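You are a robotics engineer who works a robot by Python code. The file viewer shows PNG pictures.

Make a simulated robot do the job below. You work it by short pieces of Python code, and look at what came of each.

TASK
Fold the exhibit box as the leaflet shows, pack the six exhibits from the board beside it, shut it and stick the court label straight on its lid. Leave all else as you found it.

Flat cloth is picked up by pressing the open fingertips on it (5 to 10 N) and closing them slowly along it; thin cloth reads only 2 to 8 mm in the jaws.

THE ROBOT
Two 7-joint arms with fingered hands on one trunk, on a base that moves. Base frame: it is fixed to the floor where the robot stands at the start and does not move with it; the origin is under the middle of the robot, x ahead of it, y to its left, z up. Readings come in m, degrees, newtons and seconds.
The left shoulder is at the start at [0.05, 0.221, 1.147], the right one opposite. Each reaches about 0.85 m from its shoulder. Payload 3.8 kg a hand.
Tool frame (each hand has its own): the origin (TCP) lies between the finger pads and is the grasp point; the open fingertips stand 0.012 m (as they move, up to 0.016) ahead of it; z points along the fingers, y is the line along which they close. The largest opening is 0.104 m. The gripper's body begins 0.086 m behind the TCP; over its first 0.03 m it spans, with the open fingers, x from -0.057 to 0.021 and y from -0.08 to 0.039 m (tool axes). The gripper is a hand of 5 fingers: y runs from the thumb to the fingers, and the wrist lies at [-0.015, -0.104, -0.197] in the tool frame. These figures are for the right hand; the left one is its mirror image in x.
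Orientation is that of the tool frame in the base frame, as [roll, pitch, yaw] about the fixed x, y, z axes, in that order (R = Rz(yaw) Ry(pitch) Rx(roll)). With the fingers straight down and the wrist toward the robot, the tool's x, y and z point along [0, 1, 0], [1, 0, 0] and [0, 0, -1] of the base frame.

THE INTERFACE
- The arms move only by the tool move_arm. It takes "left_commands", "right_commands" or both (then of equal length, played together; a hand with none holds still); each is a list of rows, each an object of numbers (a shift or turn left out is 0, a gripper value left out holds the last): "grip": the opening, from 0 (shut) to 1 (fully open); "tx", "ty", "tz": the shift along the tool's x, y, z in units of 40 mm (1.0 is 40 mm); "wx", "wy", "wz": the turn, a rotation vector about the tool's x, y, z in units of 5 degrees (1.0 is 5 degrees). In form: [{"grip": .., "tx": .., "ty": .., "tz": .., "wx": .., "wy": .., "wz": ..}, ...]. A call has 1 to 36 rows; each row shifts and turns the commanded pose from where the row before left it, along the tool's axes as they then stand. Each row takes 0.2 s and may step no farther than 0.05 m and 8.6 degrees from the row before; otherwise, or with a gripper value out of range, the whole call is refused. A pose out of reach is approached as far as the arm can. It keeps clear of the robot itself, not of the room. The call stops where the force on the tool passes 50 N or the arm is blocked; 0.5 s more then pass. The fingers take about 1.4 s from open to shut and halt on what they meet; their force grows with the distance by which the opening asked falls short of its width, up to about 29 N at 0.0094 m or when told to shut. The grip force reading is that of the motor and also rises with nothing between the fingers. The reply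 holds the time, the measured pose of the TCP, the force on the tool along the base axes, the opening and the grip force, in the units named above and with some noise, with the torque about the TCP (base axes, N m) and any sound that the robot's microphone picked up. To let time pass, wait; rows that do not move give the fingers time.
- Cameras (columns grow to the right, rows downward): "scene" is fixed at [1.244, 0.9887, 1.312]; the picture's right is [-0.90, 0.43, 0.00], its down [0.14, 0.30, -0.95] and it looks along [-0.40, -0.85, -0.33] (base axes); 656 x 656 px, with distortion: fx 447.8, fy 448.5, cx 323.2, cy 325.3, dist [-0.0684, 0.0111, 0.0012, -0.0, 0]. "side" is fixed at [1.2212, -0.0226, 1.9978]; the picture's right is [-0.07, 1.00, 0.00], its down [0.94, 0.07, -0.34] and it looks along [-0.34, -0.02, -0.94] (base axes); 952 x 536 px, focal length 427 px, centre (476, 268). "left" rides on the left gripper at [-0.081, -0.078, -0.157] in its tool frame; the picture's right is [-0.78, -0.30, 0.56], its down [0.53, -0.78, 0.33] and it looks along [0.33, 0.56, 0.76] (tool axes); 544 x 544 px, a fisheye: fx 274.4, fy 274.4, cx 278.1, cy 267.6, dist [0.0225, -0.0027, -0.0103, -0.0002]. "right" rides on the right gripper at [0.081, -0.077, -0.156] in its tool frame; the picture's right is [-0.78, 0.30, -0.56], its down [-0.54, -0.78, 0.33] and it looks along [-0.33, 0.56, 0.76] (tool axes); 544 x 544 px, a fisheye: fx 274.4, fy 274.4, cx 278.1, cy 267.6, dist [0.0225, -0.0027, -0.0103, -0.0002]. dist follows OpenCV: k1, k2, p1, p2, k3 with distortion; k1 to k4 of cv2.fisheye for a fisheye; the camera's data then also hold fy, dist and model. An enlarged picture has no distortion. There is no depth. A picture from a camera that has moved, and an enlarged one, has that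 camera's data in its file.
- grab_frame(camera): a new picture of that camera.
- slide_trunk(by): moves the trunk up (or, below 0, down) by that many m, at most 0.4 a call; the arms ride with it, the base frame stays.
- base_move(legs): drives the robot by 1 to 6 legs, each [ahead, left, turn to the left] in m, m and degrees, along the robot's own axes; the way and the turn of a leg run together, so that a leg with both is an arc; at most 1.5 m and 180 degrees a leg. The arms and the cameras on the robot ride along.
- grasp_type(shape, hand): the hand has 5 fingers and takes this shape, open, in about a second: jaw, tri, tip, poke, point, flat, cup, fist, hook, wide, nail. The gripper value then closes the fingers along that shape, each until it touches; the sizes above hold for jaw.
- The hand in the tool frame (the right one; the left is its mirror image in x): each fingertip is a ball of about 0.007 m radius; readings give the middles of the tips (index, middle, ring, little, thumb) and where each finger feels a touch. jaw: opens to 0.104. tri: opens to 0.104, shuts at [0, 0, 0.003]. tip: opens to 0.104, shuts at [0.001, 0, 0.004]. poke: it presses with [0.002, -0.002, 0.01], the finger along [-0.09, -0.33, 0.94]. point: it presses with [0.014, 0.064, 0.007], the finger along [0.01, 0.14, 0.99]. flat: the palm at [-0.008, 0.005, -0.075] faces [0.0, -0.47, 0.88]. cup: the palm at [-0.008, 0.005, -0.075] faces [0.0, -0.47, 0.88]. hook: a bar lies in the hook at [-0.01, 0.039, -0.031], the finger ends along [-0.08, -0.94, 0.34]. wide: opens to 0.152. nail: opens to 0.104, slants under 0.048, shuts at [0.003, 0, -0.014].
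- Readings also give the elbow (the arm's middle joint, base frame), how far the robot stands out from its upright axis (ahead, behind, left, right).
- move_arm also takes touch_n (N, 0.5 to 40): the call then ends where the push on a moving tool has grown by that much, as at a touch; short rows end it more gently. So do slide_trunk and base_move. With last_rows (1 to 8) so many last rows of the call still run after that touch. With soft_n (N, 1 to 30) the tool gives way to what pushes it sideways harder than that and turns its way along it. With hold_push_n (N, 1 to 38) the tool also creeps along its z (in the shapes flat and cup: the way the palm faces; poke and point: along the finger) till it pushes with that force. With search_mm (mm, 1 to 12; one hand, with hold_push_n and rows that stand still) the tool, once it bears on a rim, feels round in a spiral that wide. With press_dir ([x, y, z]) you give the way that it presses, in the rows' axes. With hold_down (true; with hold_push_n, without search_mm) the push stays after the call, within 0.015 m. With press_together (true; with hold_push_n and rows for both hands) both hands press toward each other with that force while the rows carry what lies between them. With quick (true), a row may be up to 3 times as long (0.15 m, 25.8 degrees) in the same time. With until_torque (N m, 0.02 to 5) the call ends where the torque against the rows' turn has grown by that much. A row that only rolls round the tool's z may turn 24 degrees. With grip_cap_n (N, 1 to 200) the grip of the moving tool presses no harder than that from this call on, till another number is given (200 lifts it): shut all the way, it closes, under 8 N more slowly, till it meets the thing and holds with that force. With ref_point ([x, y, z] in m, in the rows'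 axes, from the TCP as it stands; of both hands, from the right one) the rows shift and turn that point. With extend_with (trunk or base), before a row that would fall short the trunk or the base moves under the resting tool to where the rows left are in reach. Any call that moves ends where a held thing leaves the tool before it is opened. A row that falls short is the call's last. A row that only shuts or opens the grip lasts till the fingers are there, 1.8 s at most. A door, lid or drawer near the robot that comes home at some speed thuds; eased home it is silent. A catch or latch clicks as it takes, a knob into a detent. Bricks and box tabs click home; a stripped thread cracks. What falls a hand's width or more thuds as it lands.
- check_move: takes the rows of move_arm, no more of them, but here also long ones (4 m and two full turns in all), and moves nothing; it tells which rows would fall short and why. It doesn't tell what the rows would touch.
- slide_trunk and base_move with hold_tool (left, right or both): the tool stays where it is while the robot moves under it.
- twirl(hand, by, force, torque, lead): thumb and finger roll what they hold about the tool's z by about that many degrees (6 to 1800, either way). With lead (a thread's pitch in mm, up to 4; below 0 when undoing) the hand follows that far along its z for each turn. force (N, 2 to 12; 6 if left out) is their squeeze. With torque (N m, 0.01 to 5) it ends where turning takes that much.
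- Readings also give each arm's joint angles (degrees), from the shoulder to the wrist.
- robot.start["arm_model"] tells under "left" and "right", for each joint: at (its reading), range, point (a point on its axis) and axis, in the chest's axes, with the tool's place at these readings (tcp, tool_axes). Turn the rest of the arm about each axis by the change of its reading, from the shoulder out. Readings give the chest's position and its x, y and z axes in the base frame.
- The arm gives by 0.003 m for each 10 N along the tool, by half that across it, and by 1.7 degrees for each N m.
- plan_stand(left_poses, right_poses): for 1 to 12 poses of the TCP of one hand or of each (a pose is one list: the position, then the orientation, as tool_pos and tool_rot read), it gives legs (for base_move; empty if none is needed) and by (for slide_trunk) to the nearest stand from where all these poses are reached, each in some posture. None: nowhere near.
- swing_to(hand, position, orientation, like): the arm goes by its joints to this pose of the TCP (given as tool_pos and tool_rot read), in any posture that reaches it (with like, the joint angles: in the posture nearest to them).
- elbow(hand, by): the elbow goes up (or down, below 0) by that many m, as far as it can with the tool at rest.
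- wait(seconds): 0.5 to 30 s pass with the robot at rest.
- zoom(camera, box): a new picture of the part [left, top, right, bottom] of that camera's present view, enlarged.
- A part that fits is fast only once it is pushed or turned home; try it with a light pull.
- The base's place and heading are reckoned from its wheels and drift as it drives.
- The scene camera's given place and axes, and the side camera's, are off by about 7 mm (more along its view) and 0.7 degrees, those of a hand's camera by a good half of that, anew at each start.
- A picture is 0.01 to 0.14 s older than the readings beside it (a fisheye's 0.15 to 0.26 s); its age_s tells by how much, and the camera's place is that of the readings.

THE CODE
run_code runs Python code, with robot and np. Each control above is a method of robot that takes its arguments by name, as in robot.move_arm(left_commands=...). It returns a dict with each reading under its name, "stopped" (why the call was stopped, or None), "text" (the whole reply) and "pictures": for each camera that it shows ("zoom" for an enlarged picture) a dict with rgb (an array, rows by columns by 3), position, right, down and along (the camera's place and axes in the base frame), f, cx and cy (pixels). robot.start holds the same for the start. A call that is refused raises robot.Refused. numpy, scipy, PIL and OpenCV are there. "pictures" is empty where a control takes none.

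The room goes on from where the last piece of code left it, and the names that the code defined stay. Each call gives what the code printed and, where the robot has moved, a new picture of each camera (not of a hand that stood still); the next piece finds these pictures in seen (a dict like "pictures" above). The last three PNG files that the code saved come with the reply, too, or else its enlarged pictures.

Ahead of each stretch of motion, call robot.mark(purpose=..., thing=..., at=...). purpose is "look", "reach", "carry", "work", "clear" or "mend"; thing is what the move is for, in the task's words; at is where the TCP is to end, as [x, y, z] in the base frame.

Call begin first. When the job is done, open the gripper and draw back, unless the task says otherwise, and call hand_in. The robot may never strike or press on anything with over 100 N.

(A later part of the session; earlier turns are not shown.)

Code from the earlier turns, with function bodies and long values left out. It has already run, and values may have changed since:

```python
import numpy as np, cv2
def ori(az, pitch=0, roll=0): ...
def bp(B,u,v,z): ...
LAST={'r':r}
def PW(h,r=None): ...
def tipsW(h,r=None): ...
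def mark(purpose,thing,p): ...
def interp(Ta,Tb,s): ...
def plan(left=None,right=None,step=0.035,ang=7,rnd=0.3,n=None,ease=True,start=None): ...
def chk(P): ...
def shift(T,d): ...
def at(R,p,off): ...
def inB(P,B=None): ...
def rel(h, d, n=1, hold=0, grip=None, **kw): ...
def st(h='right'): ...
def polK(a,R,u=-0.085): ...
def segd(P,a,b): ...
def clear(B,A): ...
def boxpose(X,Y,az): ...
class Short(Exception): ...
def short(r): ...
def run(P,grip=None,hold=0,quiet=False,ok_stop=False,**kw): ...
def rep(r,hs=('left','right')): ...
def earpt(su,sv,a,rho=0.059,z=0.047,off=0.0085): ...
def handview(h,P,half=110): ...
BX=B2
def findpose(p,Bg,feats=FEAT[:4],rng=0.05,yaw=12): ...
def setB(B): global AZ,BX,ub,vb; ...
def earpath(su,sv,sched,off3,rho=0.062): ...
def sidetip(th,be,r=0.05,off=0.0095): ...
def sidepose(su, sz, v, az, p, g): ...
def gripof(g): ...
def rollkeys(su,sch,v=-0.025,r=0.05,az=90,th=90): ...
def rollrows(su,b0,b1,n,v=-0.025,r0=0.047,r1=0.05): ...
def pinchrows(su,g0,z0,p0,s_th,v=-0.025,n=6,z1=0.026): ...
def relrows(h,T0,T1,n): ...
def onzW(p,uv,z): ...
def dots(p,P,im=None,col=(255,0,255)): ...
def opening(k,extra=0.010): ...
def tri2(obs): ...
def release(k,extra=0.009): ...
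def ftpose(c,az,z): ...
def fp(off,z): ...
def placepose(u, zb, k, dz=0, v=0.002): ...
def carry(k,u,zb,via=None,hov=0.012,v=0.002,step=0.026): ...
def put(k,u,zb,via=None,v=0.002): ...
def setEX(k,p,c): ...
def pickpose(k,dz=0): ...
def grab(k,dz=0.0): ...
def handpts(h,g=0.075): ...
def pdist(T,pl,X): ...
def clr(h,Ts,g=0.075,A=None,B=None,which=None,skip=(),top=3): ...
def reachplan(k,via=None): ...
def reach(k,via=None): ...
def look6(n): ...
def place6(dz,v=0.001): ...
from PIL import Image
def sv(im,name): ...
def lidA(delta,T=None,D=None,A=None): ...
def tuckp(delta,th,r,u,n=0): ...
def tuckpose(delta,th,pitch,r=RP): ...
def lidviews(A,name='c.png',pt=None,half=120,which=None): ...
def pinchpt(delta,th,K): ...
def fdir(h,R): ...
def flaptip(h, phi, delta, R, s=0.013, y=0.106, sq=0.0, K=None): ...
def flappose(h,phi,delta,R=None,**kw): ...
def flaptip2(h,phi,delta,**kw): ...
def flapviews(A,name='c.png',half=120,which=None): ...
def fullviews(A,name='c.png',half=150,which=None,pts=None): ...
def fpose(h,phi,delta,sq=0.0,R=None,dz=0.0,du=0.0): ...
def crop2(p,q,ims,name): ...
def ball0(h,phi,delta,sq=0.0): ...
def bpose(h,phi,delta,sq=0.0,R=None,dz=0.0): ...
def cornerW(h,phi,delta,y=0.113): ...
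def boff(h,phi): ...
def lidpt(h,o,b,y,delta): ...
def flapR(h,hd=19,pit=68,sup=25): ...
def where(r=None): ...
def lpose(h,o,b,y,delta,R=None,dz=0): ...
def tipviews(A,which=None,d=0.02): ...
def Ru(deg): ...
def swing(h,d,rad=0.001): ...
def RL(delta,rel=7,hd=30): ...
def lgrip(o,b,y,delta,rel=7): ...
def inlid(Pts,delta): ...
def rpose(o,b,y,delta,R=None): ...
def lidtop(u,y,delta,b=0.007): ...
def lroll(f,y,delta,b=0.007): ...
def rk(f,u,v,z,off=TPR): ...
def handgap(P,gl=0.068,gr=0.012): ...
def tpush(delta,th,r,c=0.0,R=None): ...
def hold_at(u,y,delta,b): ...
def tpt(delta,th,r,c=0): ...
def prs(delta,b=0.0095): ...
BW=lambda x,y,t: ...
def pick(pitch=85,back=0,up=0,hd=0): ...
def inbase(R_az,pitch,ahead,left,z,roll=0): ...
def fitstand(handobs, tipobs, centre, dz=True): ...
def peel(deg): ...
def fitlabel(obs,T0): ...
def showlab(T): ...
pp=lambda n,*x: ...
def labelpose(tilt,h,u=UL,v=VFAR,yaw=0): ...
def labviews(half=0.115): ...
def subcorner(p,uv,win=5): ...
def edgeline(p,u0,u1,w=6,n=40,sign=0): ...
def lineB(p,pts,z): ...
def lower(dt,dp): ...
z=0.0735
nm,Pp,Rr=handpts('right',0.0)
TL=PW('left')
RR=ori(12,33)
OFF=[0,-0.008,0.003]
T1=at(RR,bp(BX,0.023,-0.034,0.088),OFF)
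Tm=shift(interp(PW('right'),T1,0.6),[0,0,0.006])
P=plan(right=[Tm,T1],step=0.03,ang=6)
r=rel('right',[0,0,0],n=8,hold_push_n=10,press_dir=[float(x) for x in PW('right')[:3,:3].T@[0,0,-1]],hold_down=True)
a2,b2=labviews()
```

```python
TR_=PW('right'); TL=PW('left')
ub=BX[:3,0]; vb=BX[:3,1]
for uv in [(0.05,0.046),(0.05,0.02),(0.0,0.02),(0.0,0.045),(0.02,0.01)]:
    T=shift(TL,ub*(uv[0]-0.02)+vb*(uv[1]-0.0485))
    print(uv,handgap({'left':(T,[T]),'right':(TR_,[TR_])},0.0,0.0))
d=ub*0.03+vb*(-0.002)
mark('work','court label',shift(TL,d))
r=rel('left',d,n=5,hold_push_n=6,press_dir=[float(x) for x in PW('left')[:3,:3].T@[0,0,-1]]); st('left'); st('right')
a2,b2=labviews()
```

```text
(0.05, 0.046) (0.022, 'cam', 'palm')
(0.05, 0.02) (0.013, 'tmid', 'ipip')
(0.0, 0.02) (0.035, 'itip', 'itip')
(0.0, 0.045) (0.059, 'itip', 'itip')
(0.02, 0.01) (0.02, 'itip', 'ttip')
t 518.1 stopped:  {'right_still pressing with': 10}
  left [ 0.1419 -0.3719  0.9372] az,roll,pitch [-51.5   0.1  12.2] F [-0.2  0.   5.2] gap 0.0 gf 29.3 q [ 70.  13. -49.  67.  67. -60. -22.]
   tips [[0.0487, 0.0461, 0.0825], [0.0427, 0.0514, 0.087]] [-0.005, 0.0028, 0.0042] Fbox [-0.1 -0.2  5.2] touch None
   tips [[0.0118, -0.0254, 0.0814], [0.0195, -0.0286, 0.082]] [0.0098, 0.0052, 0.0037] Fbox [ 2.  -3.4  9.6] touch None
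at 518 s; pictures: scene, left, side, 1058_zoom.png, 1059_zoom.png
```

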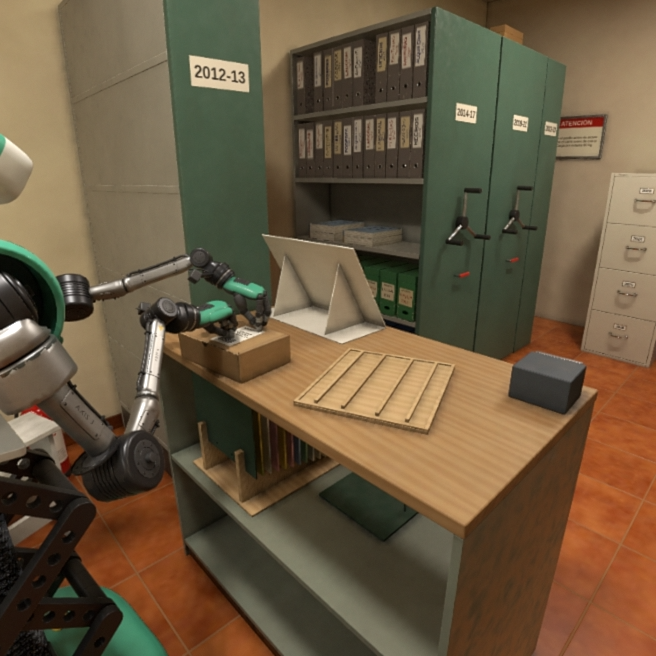

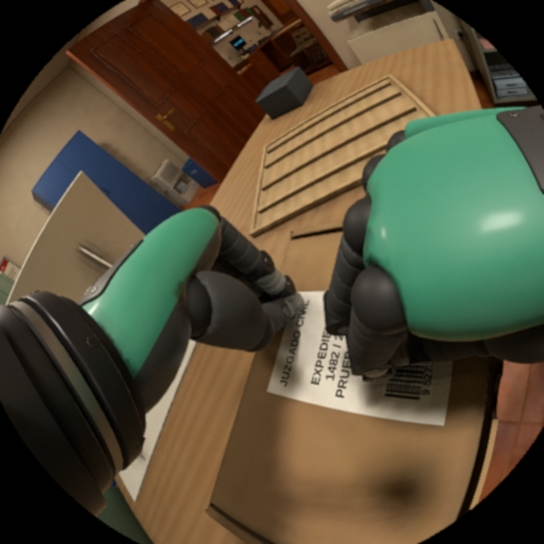

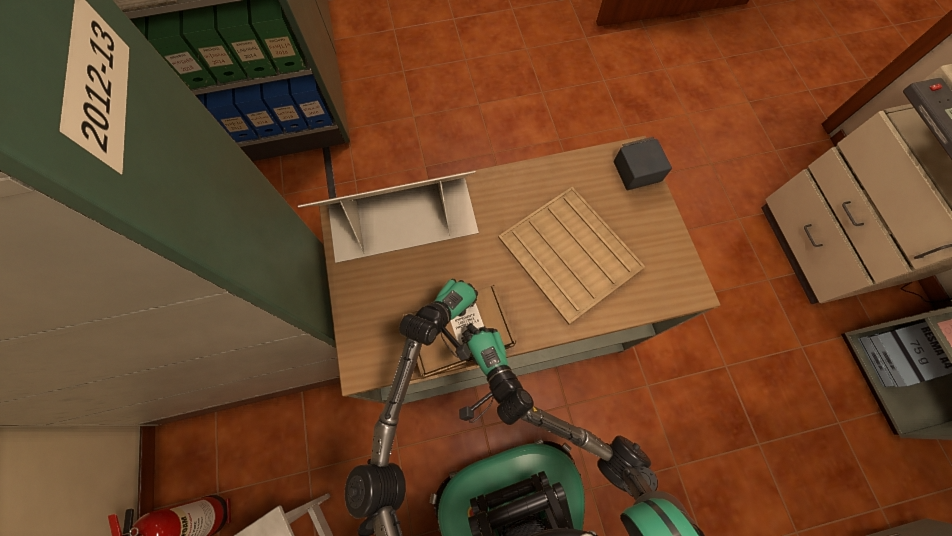

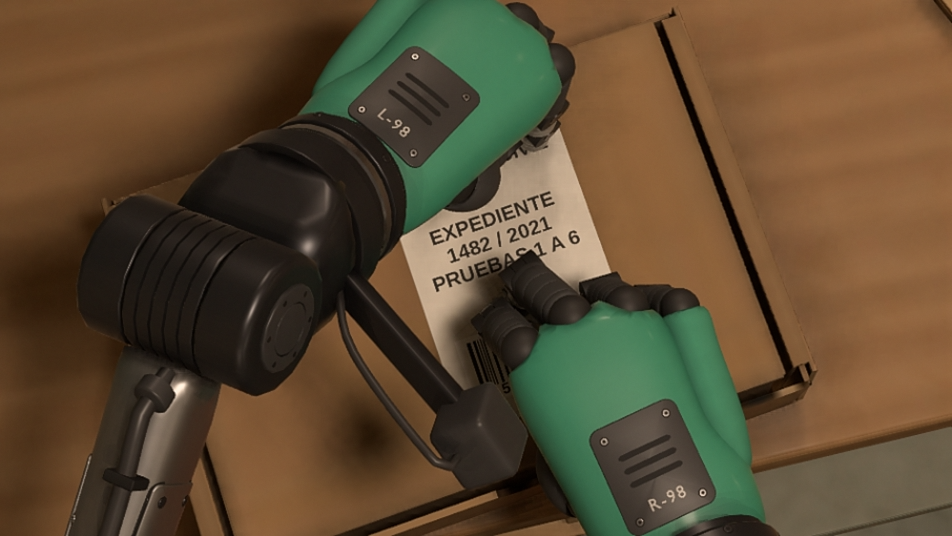

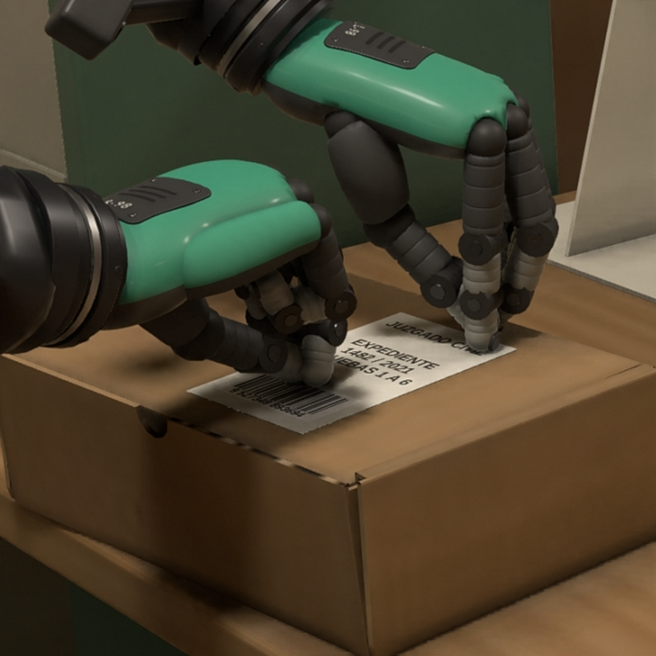

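```python
TL=PW('left'); i0=inB(tipsW('left'))[0]
keys=[shift(TL,ub*(u-i0[0])+vb*(v-i0[1])+np.array([0,0,0.02*(v-i0[1])])) for u,v in [(0.047,0.022),(-0.003,0.012),(-0.004,0.046),(0.012,0.042)]]
P=plan(left=keys,step=0.008,rnd=0.2); chk(P); print(len(P['left'][1]))
print(handgap({'left':P['left'],'right':(TR_,[TR_]*len(P['left'][1]))},0.0,0.0))
mark('work','court label',keys[-1])
pdL=[float(x) for x in PW('left')[:3,:3].T@[0,0,-1]]
r=run(P,hold=3,hold_push_n=8,press_dir=pdL,hold_down=True); st('left'); st('right')
a2,b2=labviews()
```

```text
left: every row is in reach
left fingertips at the last pose, as now bent (base frame): [[0.907, -0.079, 0.928], [0.898, -0.094, 0.929], [0.886, -0.107, 0.932], [0.878, -0.119, 0.944], [0.905, -0.087, 0.932]]
16
(0.016, 'tmid', 'ipip')
t 522.3 stopped:  {'left_mean force': [1.25, -2.81, 7.66], 'left_still pressing with': 8, 'left_touch': [None, [0.0082, 0.0051, 0.0033], None, None, None], 'right_mean force': [1.14, 0.49, 9.63], 'right_still pressing with': 10, 'right_touch': [None, None, None, None, [0.0017, 0.0036, 0.0065]]}
  left [ 0.1353 -0.333   0.9359] az,roll,pitch [-51.5   0.3  12.3] F [0.5 3.2 8.6] gap 0.0 gf 29.2 q [ 67.  18. -46.  72.  69. -62. -24.]
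   tips [[0.005, 0.0397, 0.0832], [0.0108, 0.0528, 0.0894]] [-0.0061, -0.0024, 0.001] Fbox [-3.1  0.8  8.6] touch [None, [0.0082, 0.0051, 0.0033], None, None, None]
   tips [[0.0087, -0.0227, 0.0817], [0.0181, -0.0285, 0.0822]] [0.0095, 0.0084, 0.0051] Fbox [-1.3 -0.8  8.6] touch [None, None, None, None, [0.0017, 0.0036, 0.0065]]
at 522 s; pictures: scene, left, side, 1063_zoom.png, 1064_zoom.png
```

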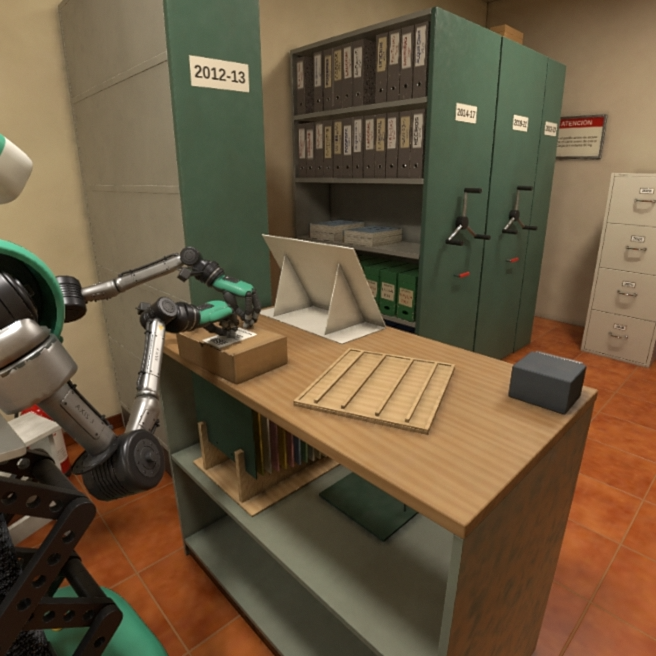

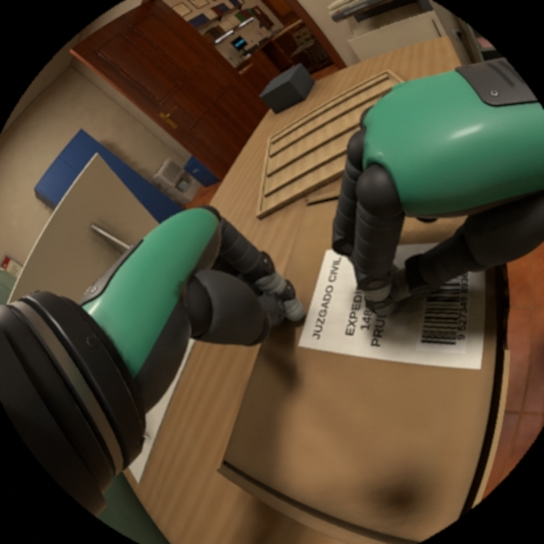

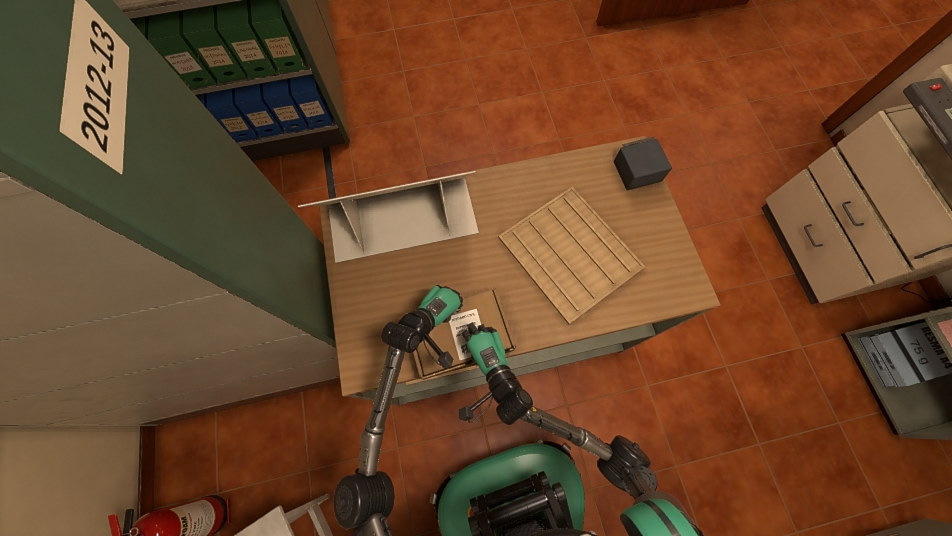

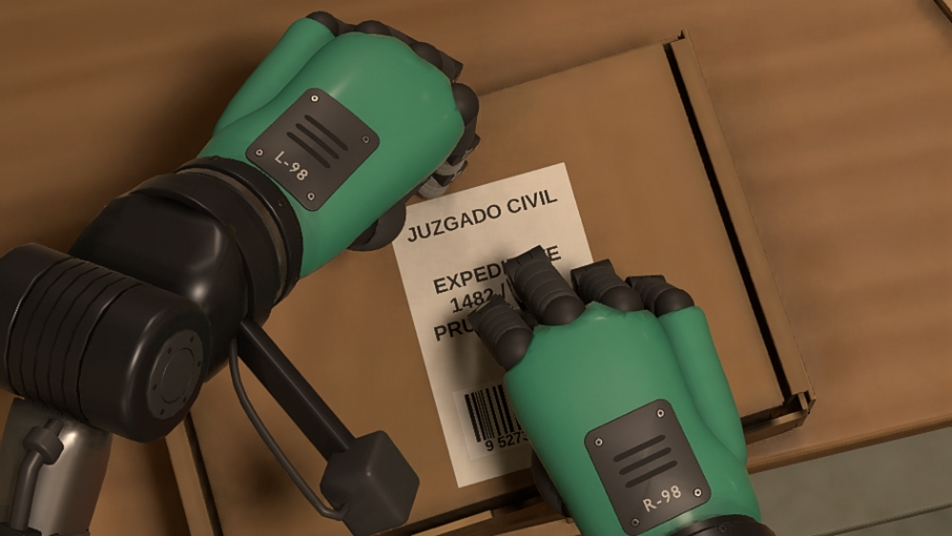

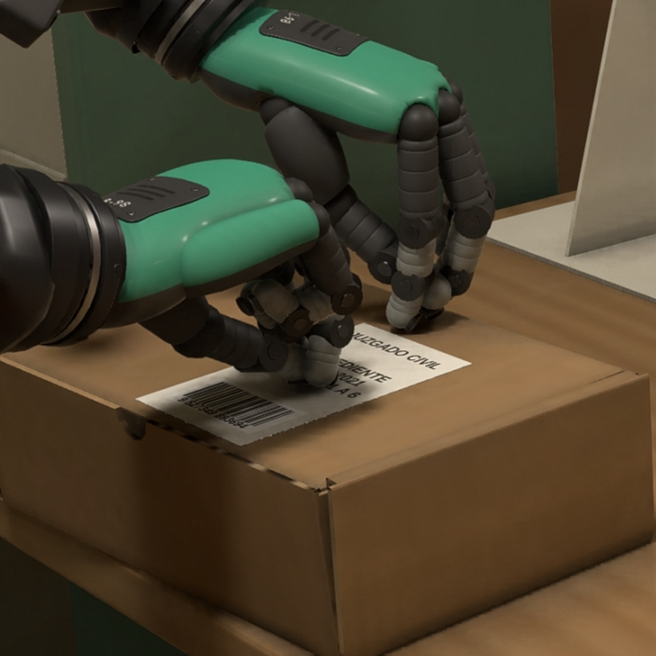

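```python
import os,glob
print(os.getcwd()); fs=sorted(glob.glob('*.png'),key=os.path.getmtime); print(len(fs)); print([f for f in fs if not f[0].isdigit()])
z=0.0735
print('label top',lineB(a2,edgeline(a2,(412,205),(564,162)),z))
print('label left',lineB(a2,edgeline(a2,(396,254),(458,486)),z))
print('label right',lineB(a2,edgeline(a2,(564,162),(592,258)),z))
print('lid right edge',lineB(a2,edgeline(a2,(664,48),(783,405),w=4,sign=0),z))
print('lid back edge',lineB(a2,edgeline(a2,(482,96),(662,44),w=4),z))
print(robot.start['text'][:3000])
```

```text
/workdir/runs/start0
6
['s0.png', 's1.png', 's2.png', 'a.png', 'b.png', 'c.png']
label top (array([0.0262, 0.0356]), -3.21)
label left (array([-0.0221, -0.0285]), -3.29)
label right (array([0.0565, 0.0128]), -3.37)
lid right edge (array([ 0.1104, -0.0127]), -1.91)
lid back edge (array([0.0719, 0.0704]), -1.91)
time_s: 0.0
left_tool_pos: [0.4174, 0.2263, 1.0358]
left_tool_rot: [-180.0, 0.0, 89.9]
left_force: [0.0, -0.2, -0.3]
left_ft_torque: [0.0, -0.01, -0.02]
left_finger_gap: 0.104
left_gripper_force: 0.0
left_shape: jaw
left_fingertips: [[-0.0055, 0.0582, 0.0027], [0.0114, 0.0584, 0.0042], [0.0286, 0.0601, 0.0004], [0.0434, 0.0571, -0.0199], [0.0003, -0.0594, 0.0022]]
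left_joint angles: [44.8, 54.8, -12.8, 138.5, 56.7, -107.9, 47.1]
left_elbow: [0.1774, 0.4536, 1.0249]
right_tool_pos: [0.4575, -0.4757, 1.0381]
right_tool_rot: [-180.0, 0.1, 90.0]
right_force: [0.2, -0.2, 0.6]
right_ft_torque: [0.0, -0.04, 0.0]
right_finger_gap: 0.1039
right_gripper_force: 0.0
right_shape: jaw
right_fingertips: [[0.0056, 0.0579, 0.0026], [-0.0103, 0.0585, 0.0038], [-0.0278, 0.0596, 0.0005], [-0.0429, 0.0569, -0.0186], [0.0003, -0.059, 0.0018]]
right_joint angles: [-0.7, 73.7, 35.7, 107.5, 75.8, -82.9, 7.7]
right_elbow: [0.0642, -0.5072, 1.079]
trunk travel left (down, up): [-0.225, 0.231]
robot x, y, heading: [-0.0009, -0.003, 0.0]
stands out: [0.534, 0.316, 0.535, 0.568]
chest position: [0.0119, -0.0001, 1.1519]
chest axes: [[0.99, 0.0, -0.141], [0.0, 1.0, 0.0], [0.141, 0.0, 0.99]]
at 522 s; pictures: none, as the robot has not moved
```

```python
import subprocess
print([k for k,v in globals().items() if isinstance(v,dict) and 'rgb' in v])
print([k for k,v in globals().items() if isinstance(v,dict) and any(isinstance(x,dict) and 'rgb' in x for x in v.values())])
print(os.listdir('.')[:20], len(os.listdir('.')))
```

```text
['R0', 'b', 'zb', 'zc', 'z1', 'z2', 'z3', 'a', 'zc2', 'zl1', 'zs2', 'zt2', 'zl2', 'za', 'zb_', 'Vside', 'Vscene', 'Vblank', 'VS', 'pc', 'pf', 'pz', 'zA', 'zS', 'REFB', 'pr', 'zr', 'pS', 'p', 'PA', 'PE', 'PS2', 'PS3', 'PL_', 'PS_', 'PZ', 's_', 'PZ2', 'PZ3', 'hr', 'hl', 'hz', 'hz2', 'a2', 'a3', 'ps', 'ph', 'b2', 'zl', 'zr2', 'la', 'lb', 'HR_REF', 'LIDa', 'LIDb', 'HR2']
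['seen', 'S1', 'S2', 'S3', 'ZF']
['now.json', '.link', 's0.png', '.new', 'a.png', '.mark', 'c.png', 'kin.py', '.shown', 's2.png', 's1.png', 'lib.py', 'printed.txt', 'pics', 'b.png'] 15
at 522 s; pictures: none, as the robot has not moved
```

```python
def mont(names,w=520,cols=3):
    ims=[]
    for n_ in names:
        im=globals()[n_]['rgb']; s=w/max(im.shape[:2]); im=cv2.resize(im,None,fx=s,fy=s,interpolation=cv2.INTER_AREA)
        c=np.zeros((w,w,3),np.uint8); c[:im.shape[0],:im.shape[1]]=im; cv2.putText(c,n_,(5,20),0,0.7,(255,255,0),2); ims.append(c)
    while len(ims)%cols: ims.append(np.zeros((w,w,3),np.uint8))
    return np.vstack([np.hstack(ims[i:i+cols]) for i in range(0,len(ims),cols)])
sv(mont(['zl1','zl2','z1','z2','z3','zs2']),'a.png')
sv(mont(['la','lb','HR_REF','HR2','zl','zr2']),'b.png')
sv(mont(['hr','hl','hz','hz2','ps','ph']),'c.png')
```

```text
at 522 s; pictures: a.png, b.png, c.png
```

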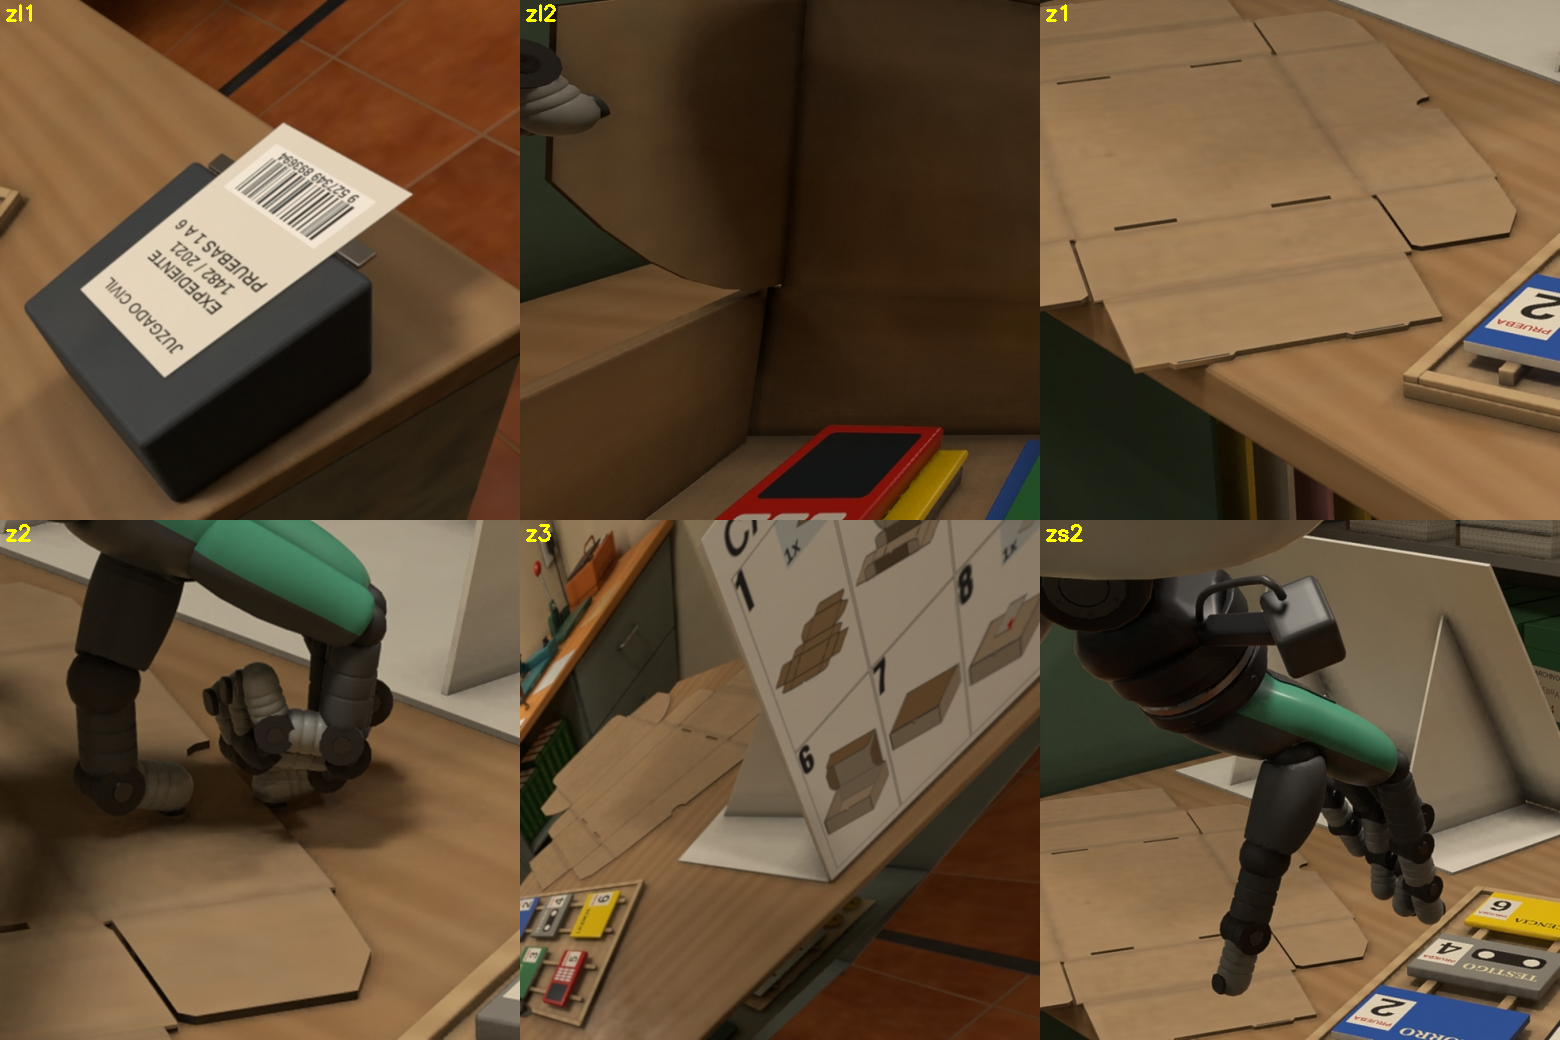

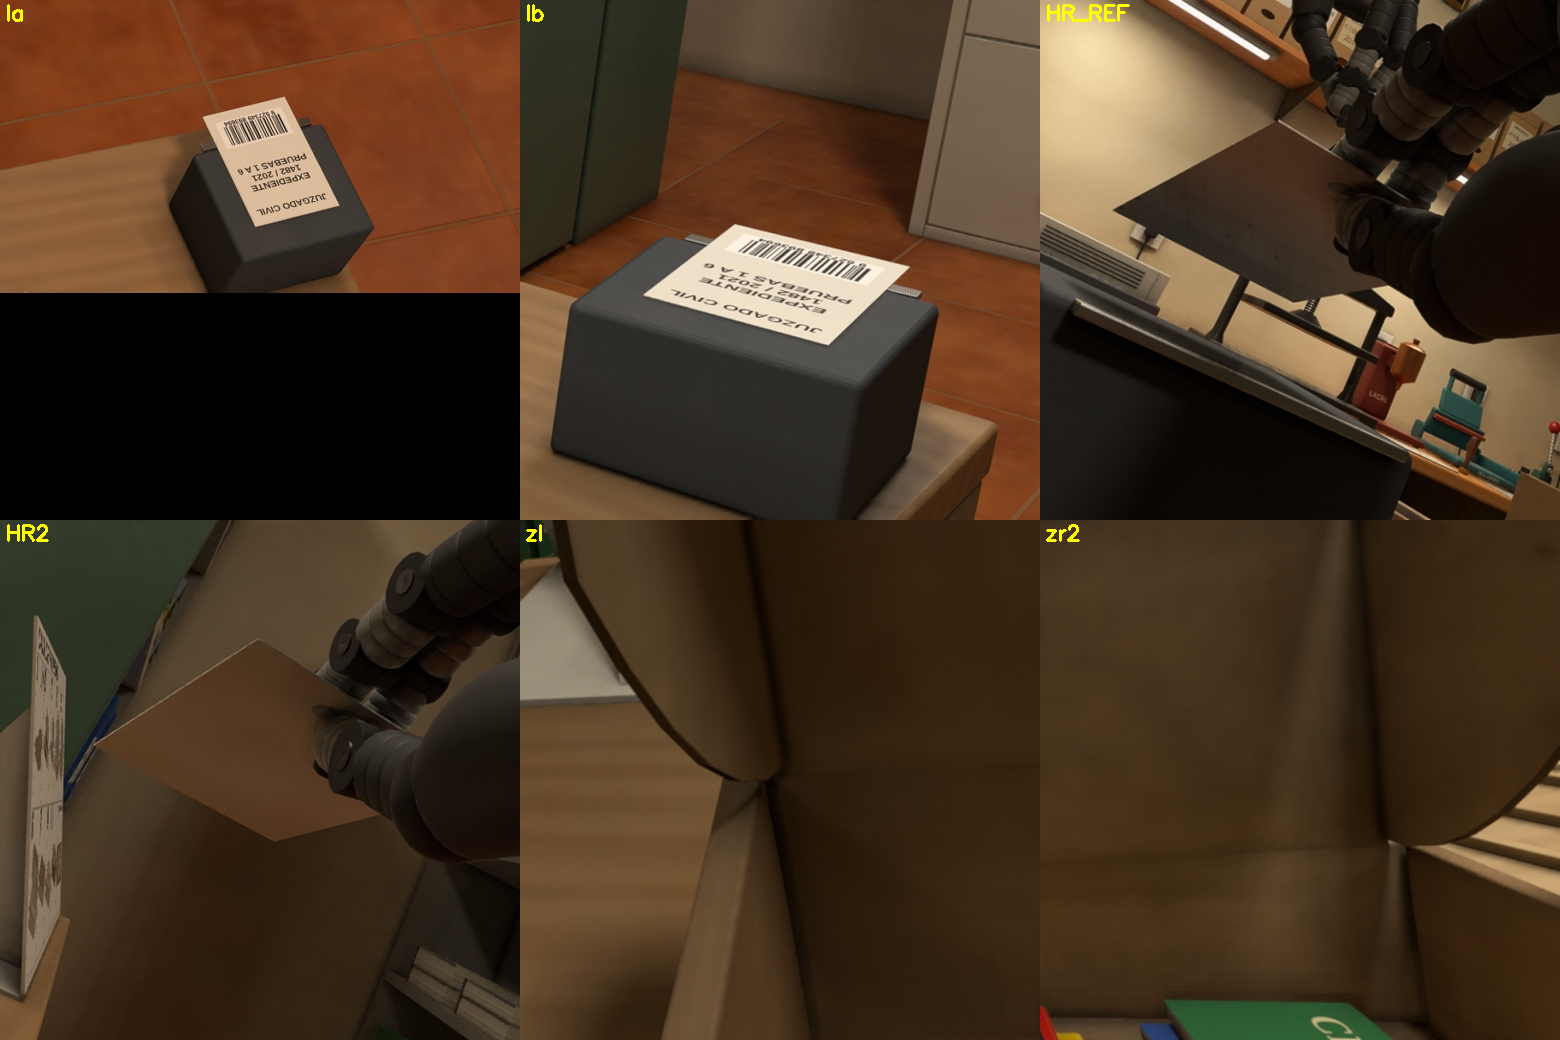

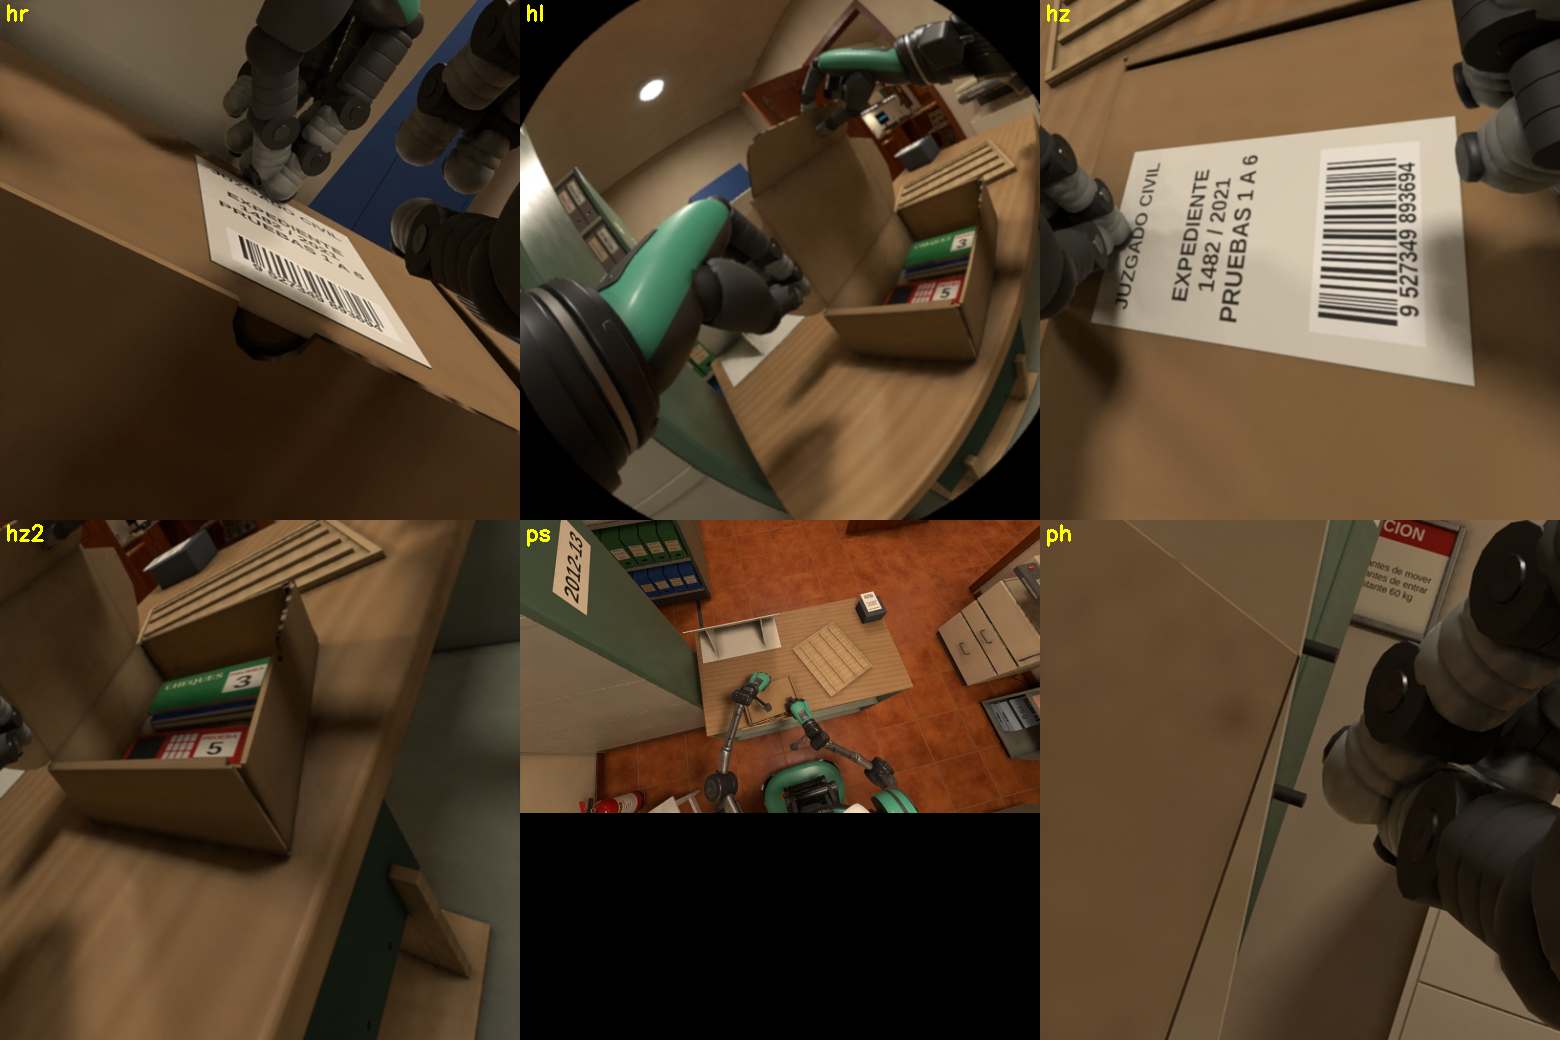

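```python
fs=sorted(glob.glob('pics/*.png'),key=os.path.getmtime); print(len(fs)); print([os.path.basename(f) for f in fs[:80]])
zs=[f for f in fs[:90] if 'zoom' in f][:36]
ims=[]
for f in zs:
    im=np.array(Image.open(f).convert('RGB')); s=260/max(im.shape[:2]); im=cv2.resize(im,None,fx=s,fy=s,interpolation=cv2.INTER_AREA)
    c=np.zeros((260,260,3),np.uint8); c[:im.shape[0],:im.shape[1]]=im[:260,:260]; cv2.putText(c,os.path.basename(f),(3,16),0,0.5,(255,255,0),1); ims.append(c)
while len(ims)%6: ims.append(np.zeros((260,260,3),np.uint8))
sv(np.vstack([np.hstack(ims[i:i+6]) for i in range(0,len(ims),6)]),'a.png')
```

```text
1221
['738_right.png', '011_zoom.png', '171_side.png', '932_side.png', '106_zoom.png', '001_scene.png', '366_zoom.png', '404_zoom.png', '944_zoom.png', '252_zoom.png', '162_left.png', '703_zoom.png', '1034_left.png', '651_zoom.png', '534_zoom.png', '983_side.png', '245_scene.png', '392_side.png', '475_zoom.png', '727_right.png', '075_zoom.png', '540_scene.png', '130_zoom.png', '021_zoom.png', '822_zoom.png', '1020_right.png', '607_zoom.png', '184_zoom.png', '505_scene.png', '555_right.png', '987_left.png', '851_zoom.png', '078_right.png', '557_zoom.png', '977_zoom.png', '087_zoom.png', '442_left.png', '569_right.png', '845_zoom.png', '1049_zoom.png', '458_left.png', '001_right.png', '190_zoom.png', '704_right.png', '485_zoom.png', '419_left.png', '676_side.png', '953_left.png', '203_zoom.png', '464_scene.png', '843_right.png', '064_side.png', '604_zoom.png', '396_side.png', '566_right.png', '321_zoom.png', '103_zoom.png', '892_zoom.png', '739_zoom.png', '742_right.png', '856_left.png', '080_zoom.png', '580_side.png', '425_scene.png', '358_right.png', '510_right.png', '192_scene.png', '641_right.png', '292_right.png', '1042_zoom.png', '369_side.png',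 '436_zoom.png', '373_right.png', '298_right.png', '292_left.png', '1044_zoom.png', '866_left.png', '962_zoom.png', '400_zoom.png', '870_zoom.png']
at 522 s; pictures: a.png
```

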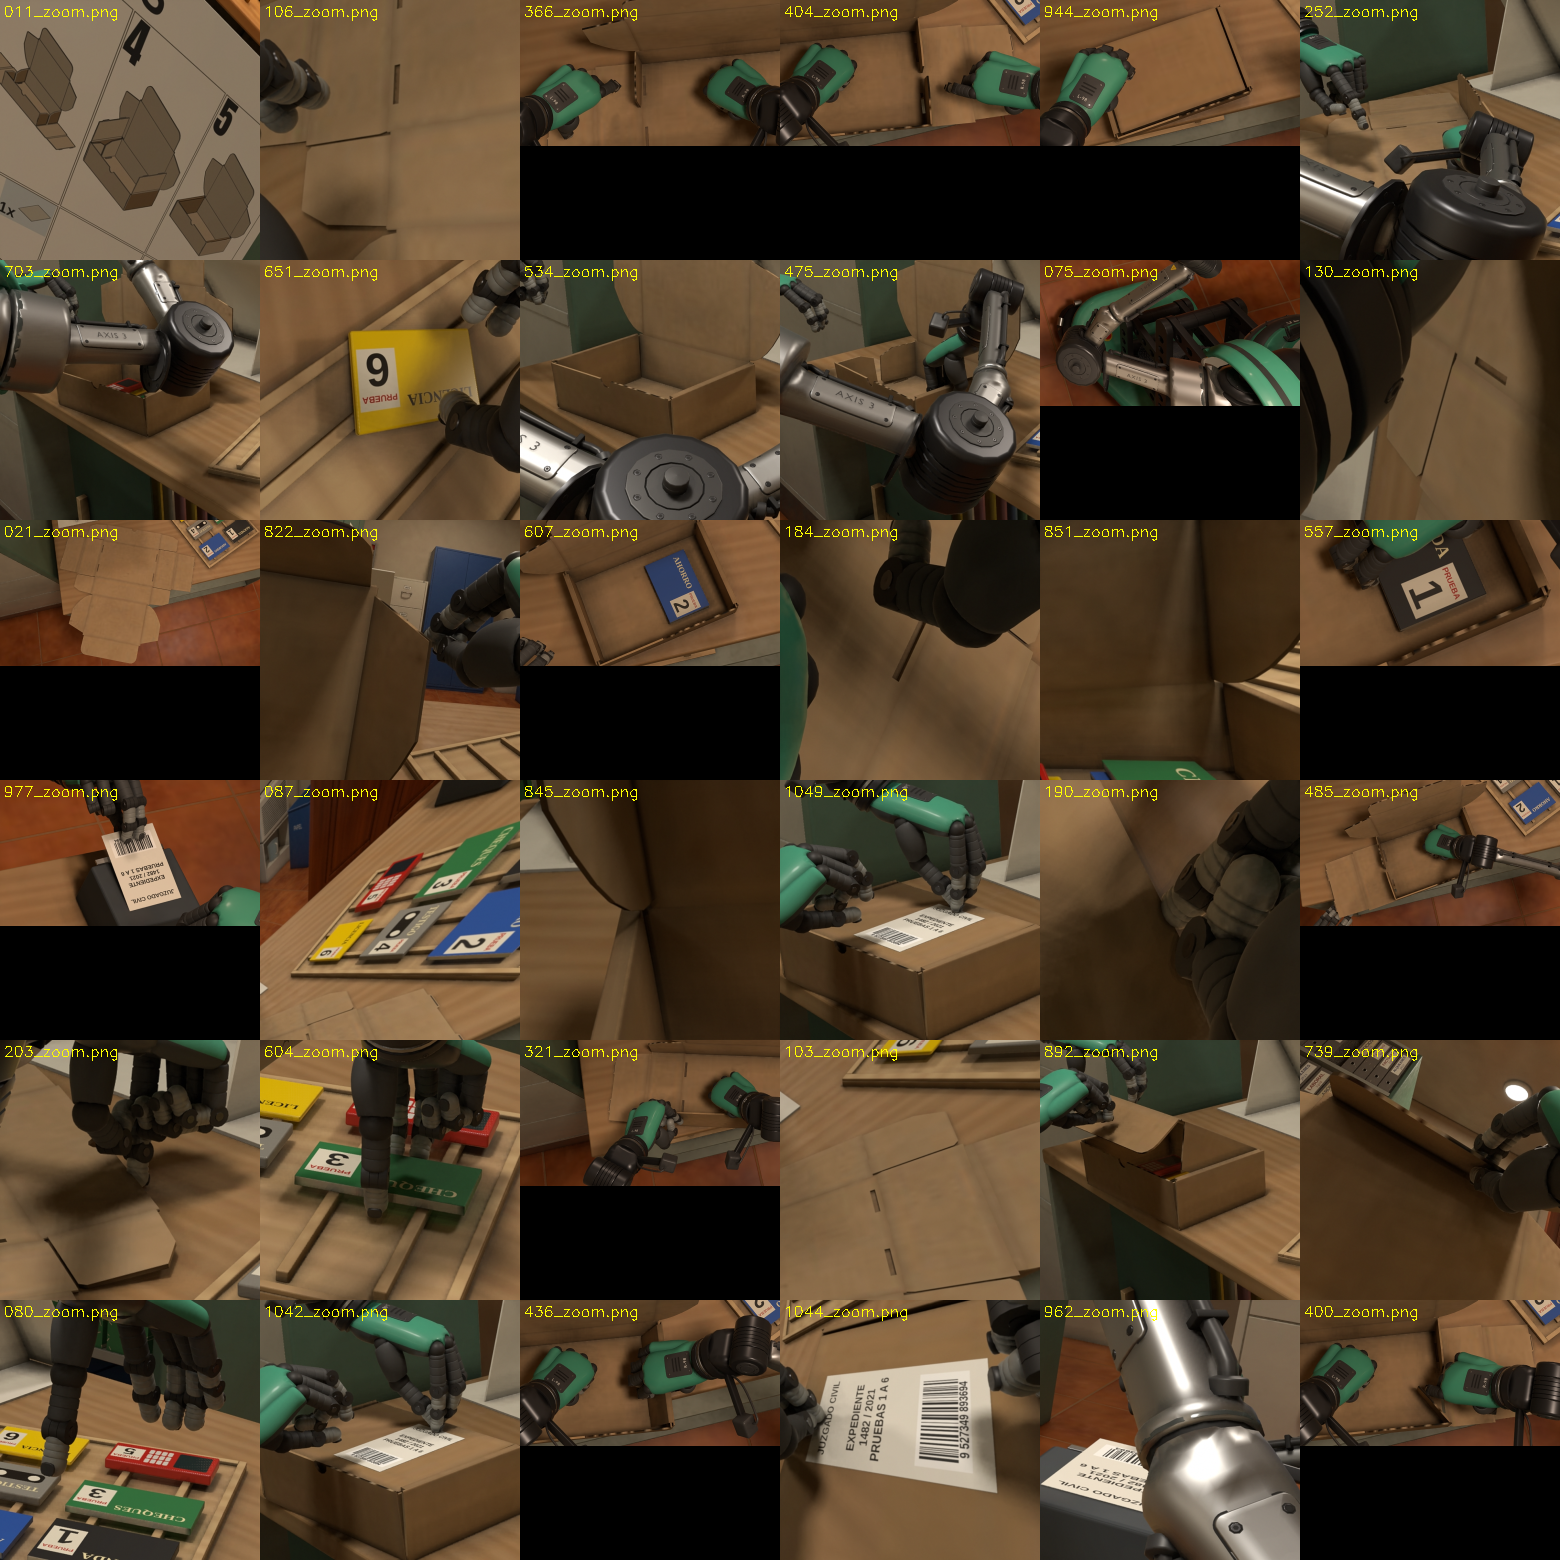

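```python
fs=sorted(glob.glob('pics/*zoom.png'),key=lambda f:int(os.path.basename(f).split('_')[0]))
zs=fs[:16]; ims=[]
for f in zs:
    im=np.array(Image.open(f).convert('RGB')); s=390/max(im.shape[:2]); im=cv2.resize(im,None,fx=s,fy=s,interpolation=cv2.INTER_AREA)
    c=np.zeros((390,390,3),np.uint8); c[:im.shape[0],:im.shape[1]]=im[:390,:390]; cv2.putText(c,os.path.basename(f),(3,16),0,0.5,(255,255,0),1); ims.append(c)
sv(np.vstack([np.hstack(ims[i:i+4]) for i in range(0,len(ims),4)]),'a.png')
```

```text
at 522 s; pictures: a.png
```

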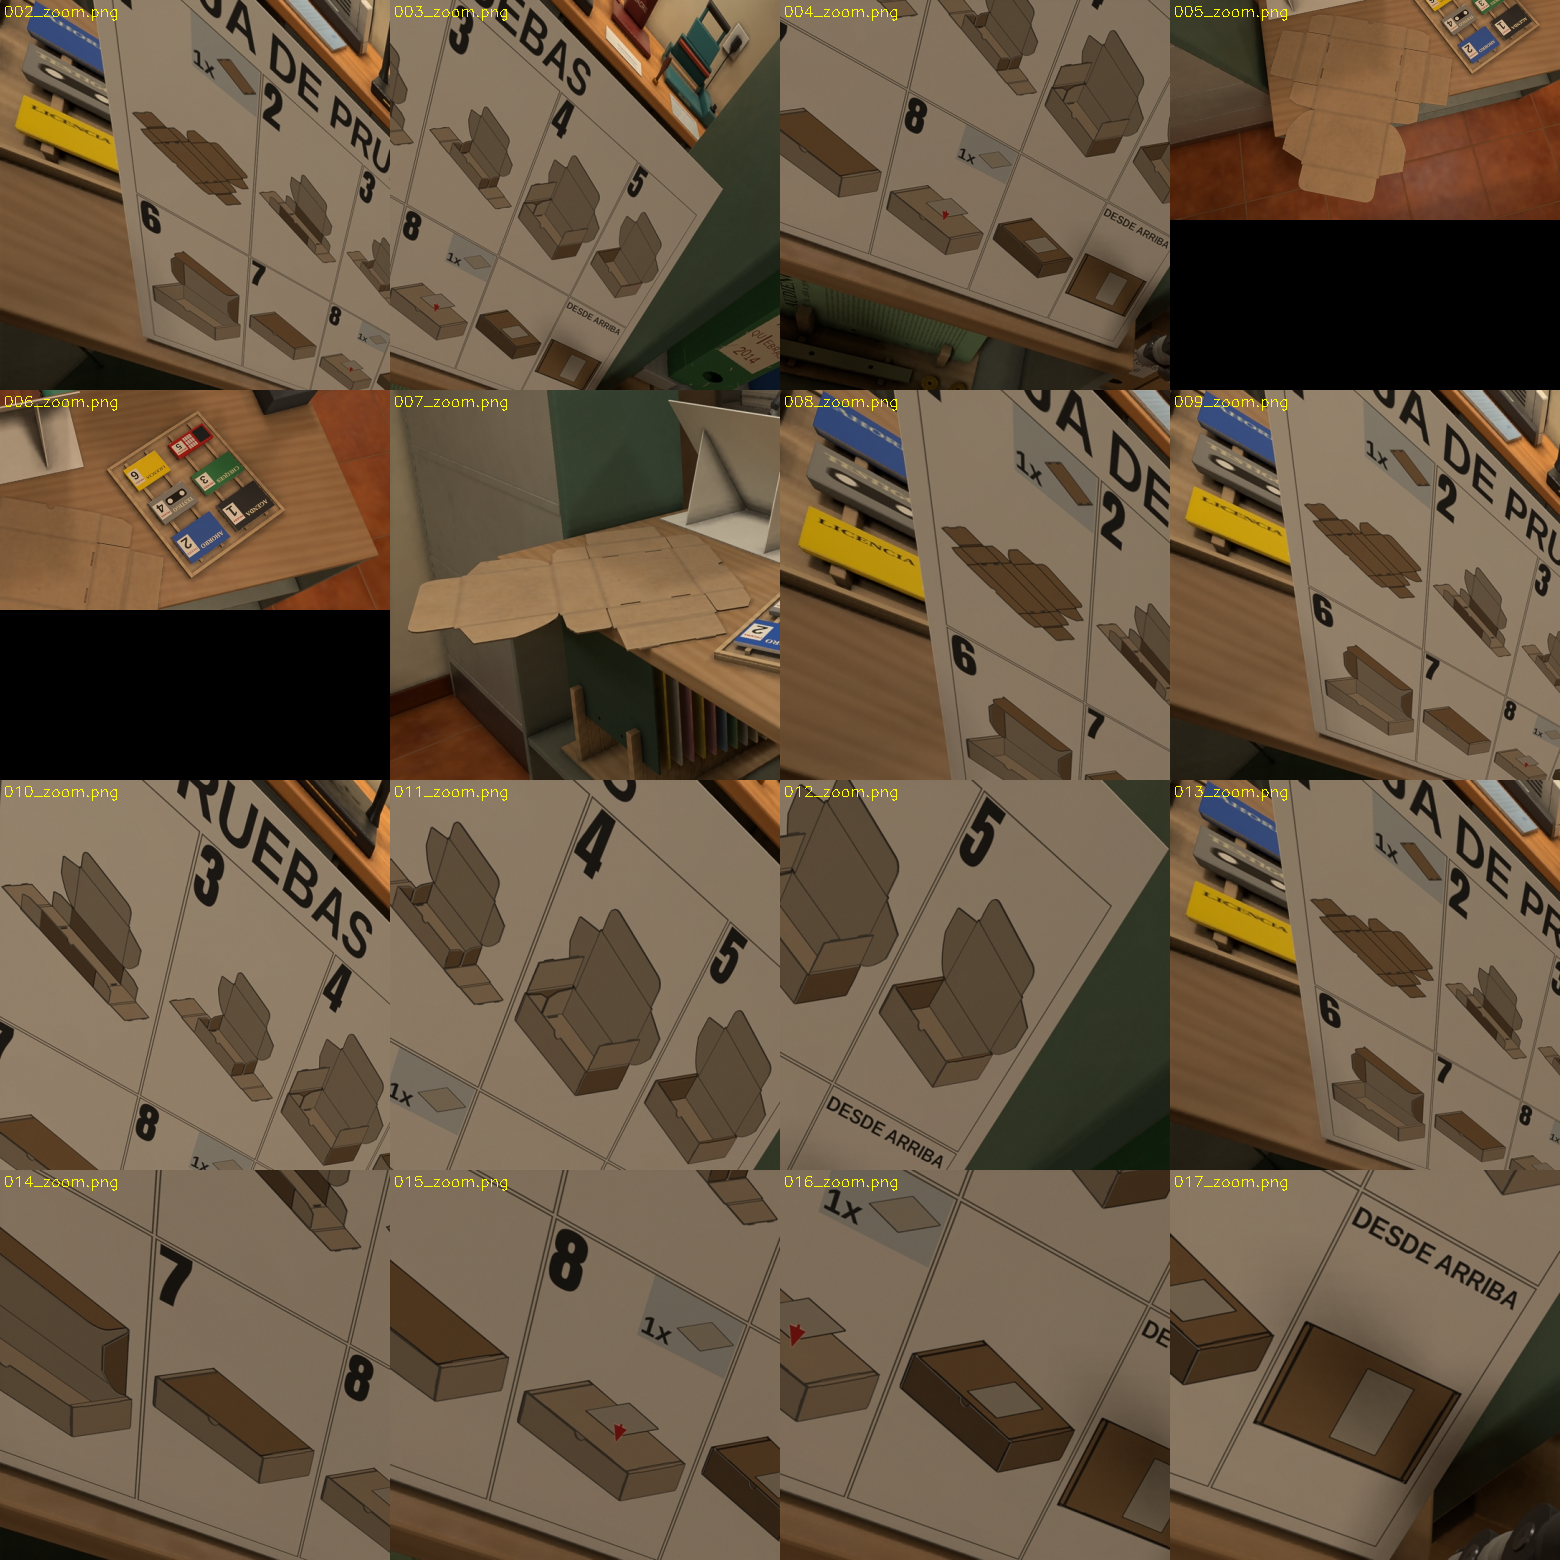

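```python
A_ref=a2; hl_ref=handview('left',bp(BX,0.018,-0.02,0.074),0.08)
print(np.round(inB(tipsW('left')),4).tolist()); print(np.round(inB(tipsW('right')),4).tolist())
pdR=[float(x) for x in PW('right')[:3,:3].T@[0,0,-1]]
mark('mend','court label',shift(PW('right'),vb*0.006))
r=rel('right',[0,0,0],n=4,hold_push_n=4,press_dir=pdR); st('right'); st('left')
r=rel('right',vb*0.006,n=4,hold=2,hold_push_n=4,press_dir=pdR); st('right'); st('left')
a2,b2=labviews()
def meas(a2):
    out={}
    return out
print('label top',lineB(a2,edgeline(a2,(412,198),(560,155),w=14),z))
print('label left',lineB(a2,edgeline(a2,(396,254),(455,470),w=10),z))
print('lid right edge',lineB(a2,edgeline(a2,(664,48),(783,405),w=4,sign=0),z))
print('lid back edge',lineB(a2,edgeline(a2,(482,96),(662,44),w=8),z))
```

```text
Traceback (most recent call last):
  File "code228", line 1, in <module>
    A_ref=a2; hl_ref=handview('left',bp(BX,0.018,-0.02,0.074),0.08)
                     ~~~~~~~~^^^^^^^^^^^^^^^^^^^^^^^^^^^^^^^^^^^^^^
  File "code68", line 14, in handview
    p=W(robot.grab_frame(camera=h)['pictures'][h],h); return W(Zat(h,p,np.atleast_2d(P),half),h)
                                                               ~~~^^^^^^^^^^^^^^^^^^^^^^^^^^^
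  File "code22", line 7, in Zat
    return Z(cam,[x0,y0,x0+2*hw,y0+2*half])
  File "code6", line 2, in Z
    def Z(cam,box): return robot.zoom(camera=cam,box=[int(b) for b in box])['pictures']['zoom']
                           ~~~~~~~~~~^^^^^^^^^^^^^^^^^^^^^^^^^^^^^^^^^^^^^^
Refused: the box must be [left, top, right, bottom]
at 522 s; pictures: none, as the robot has not moved
```

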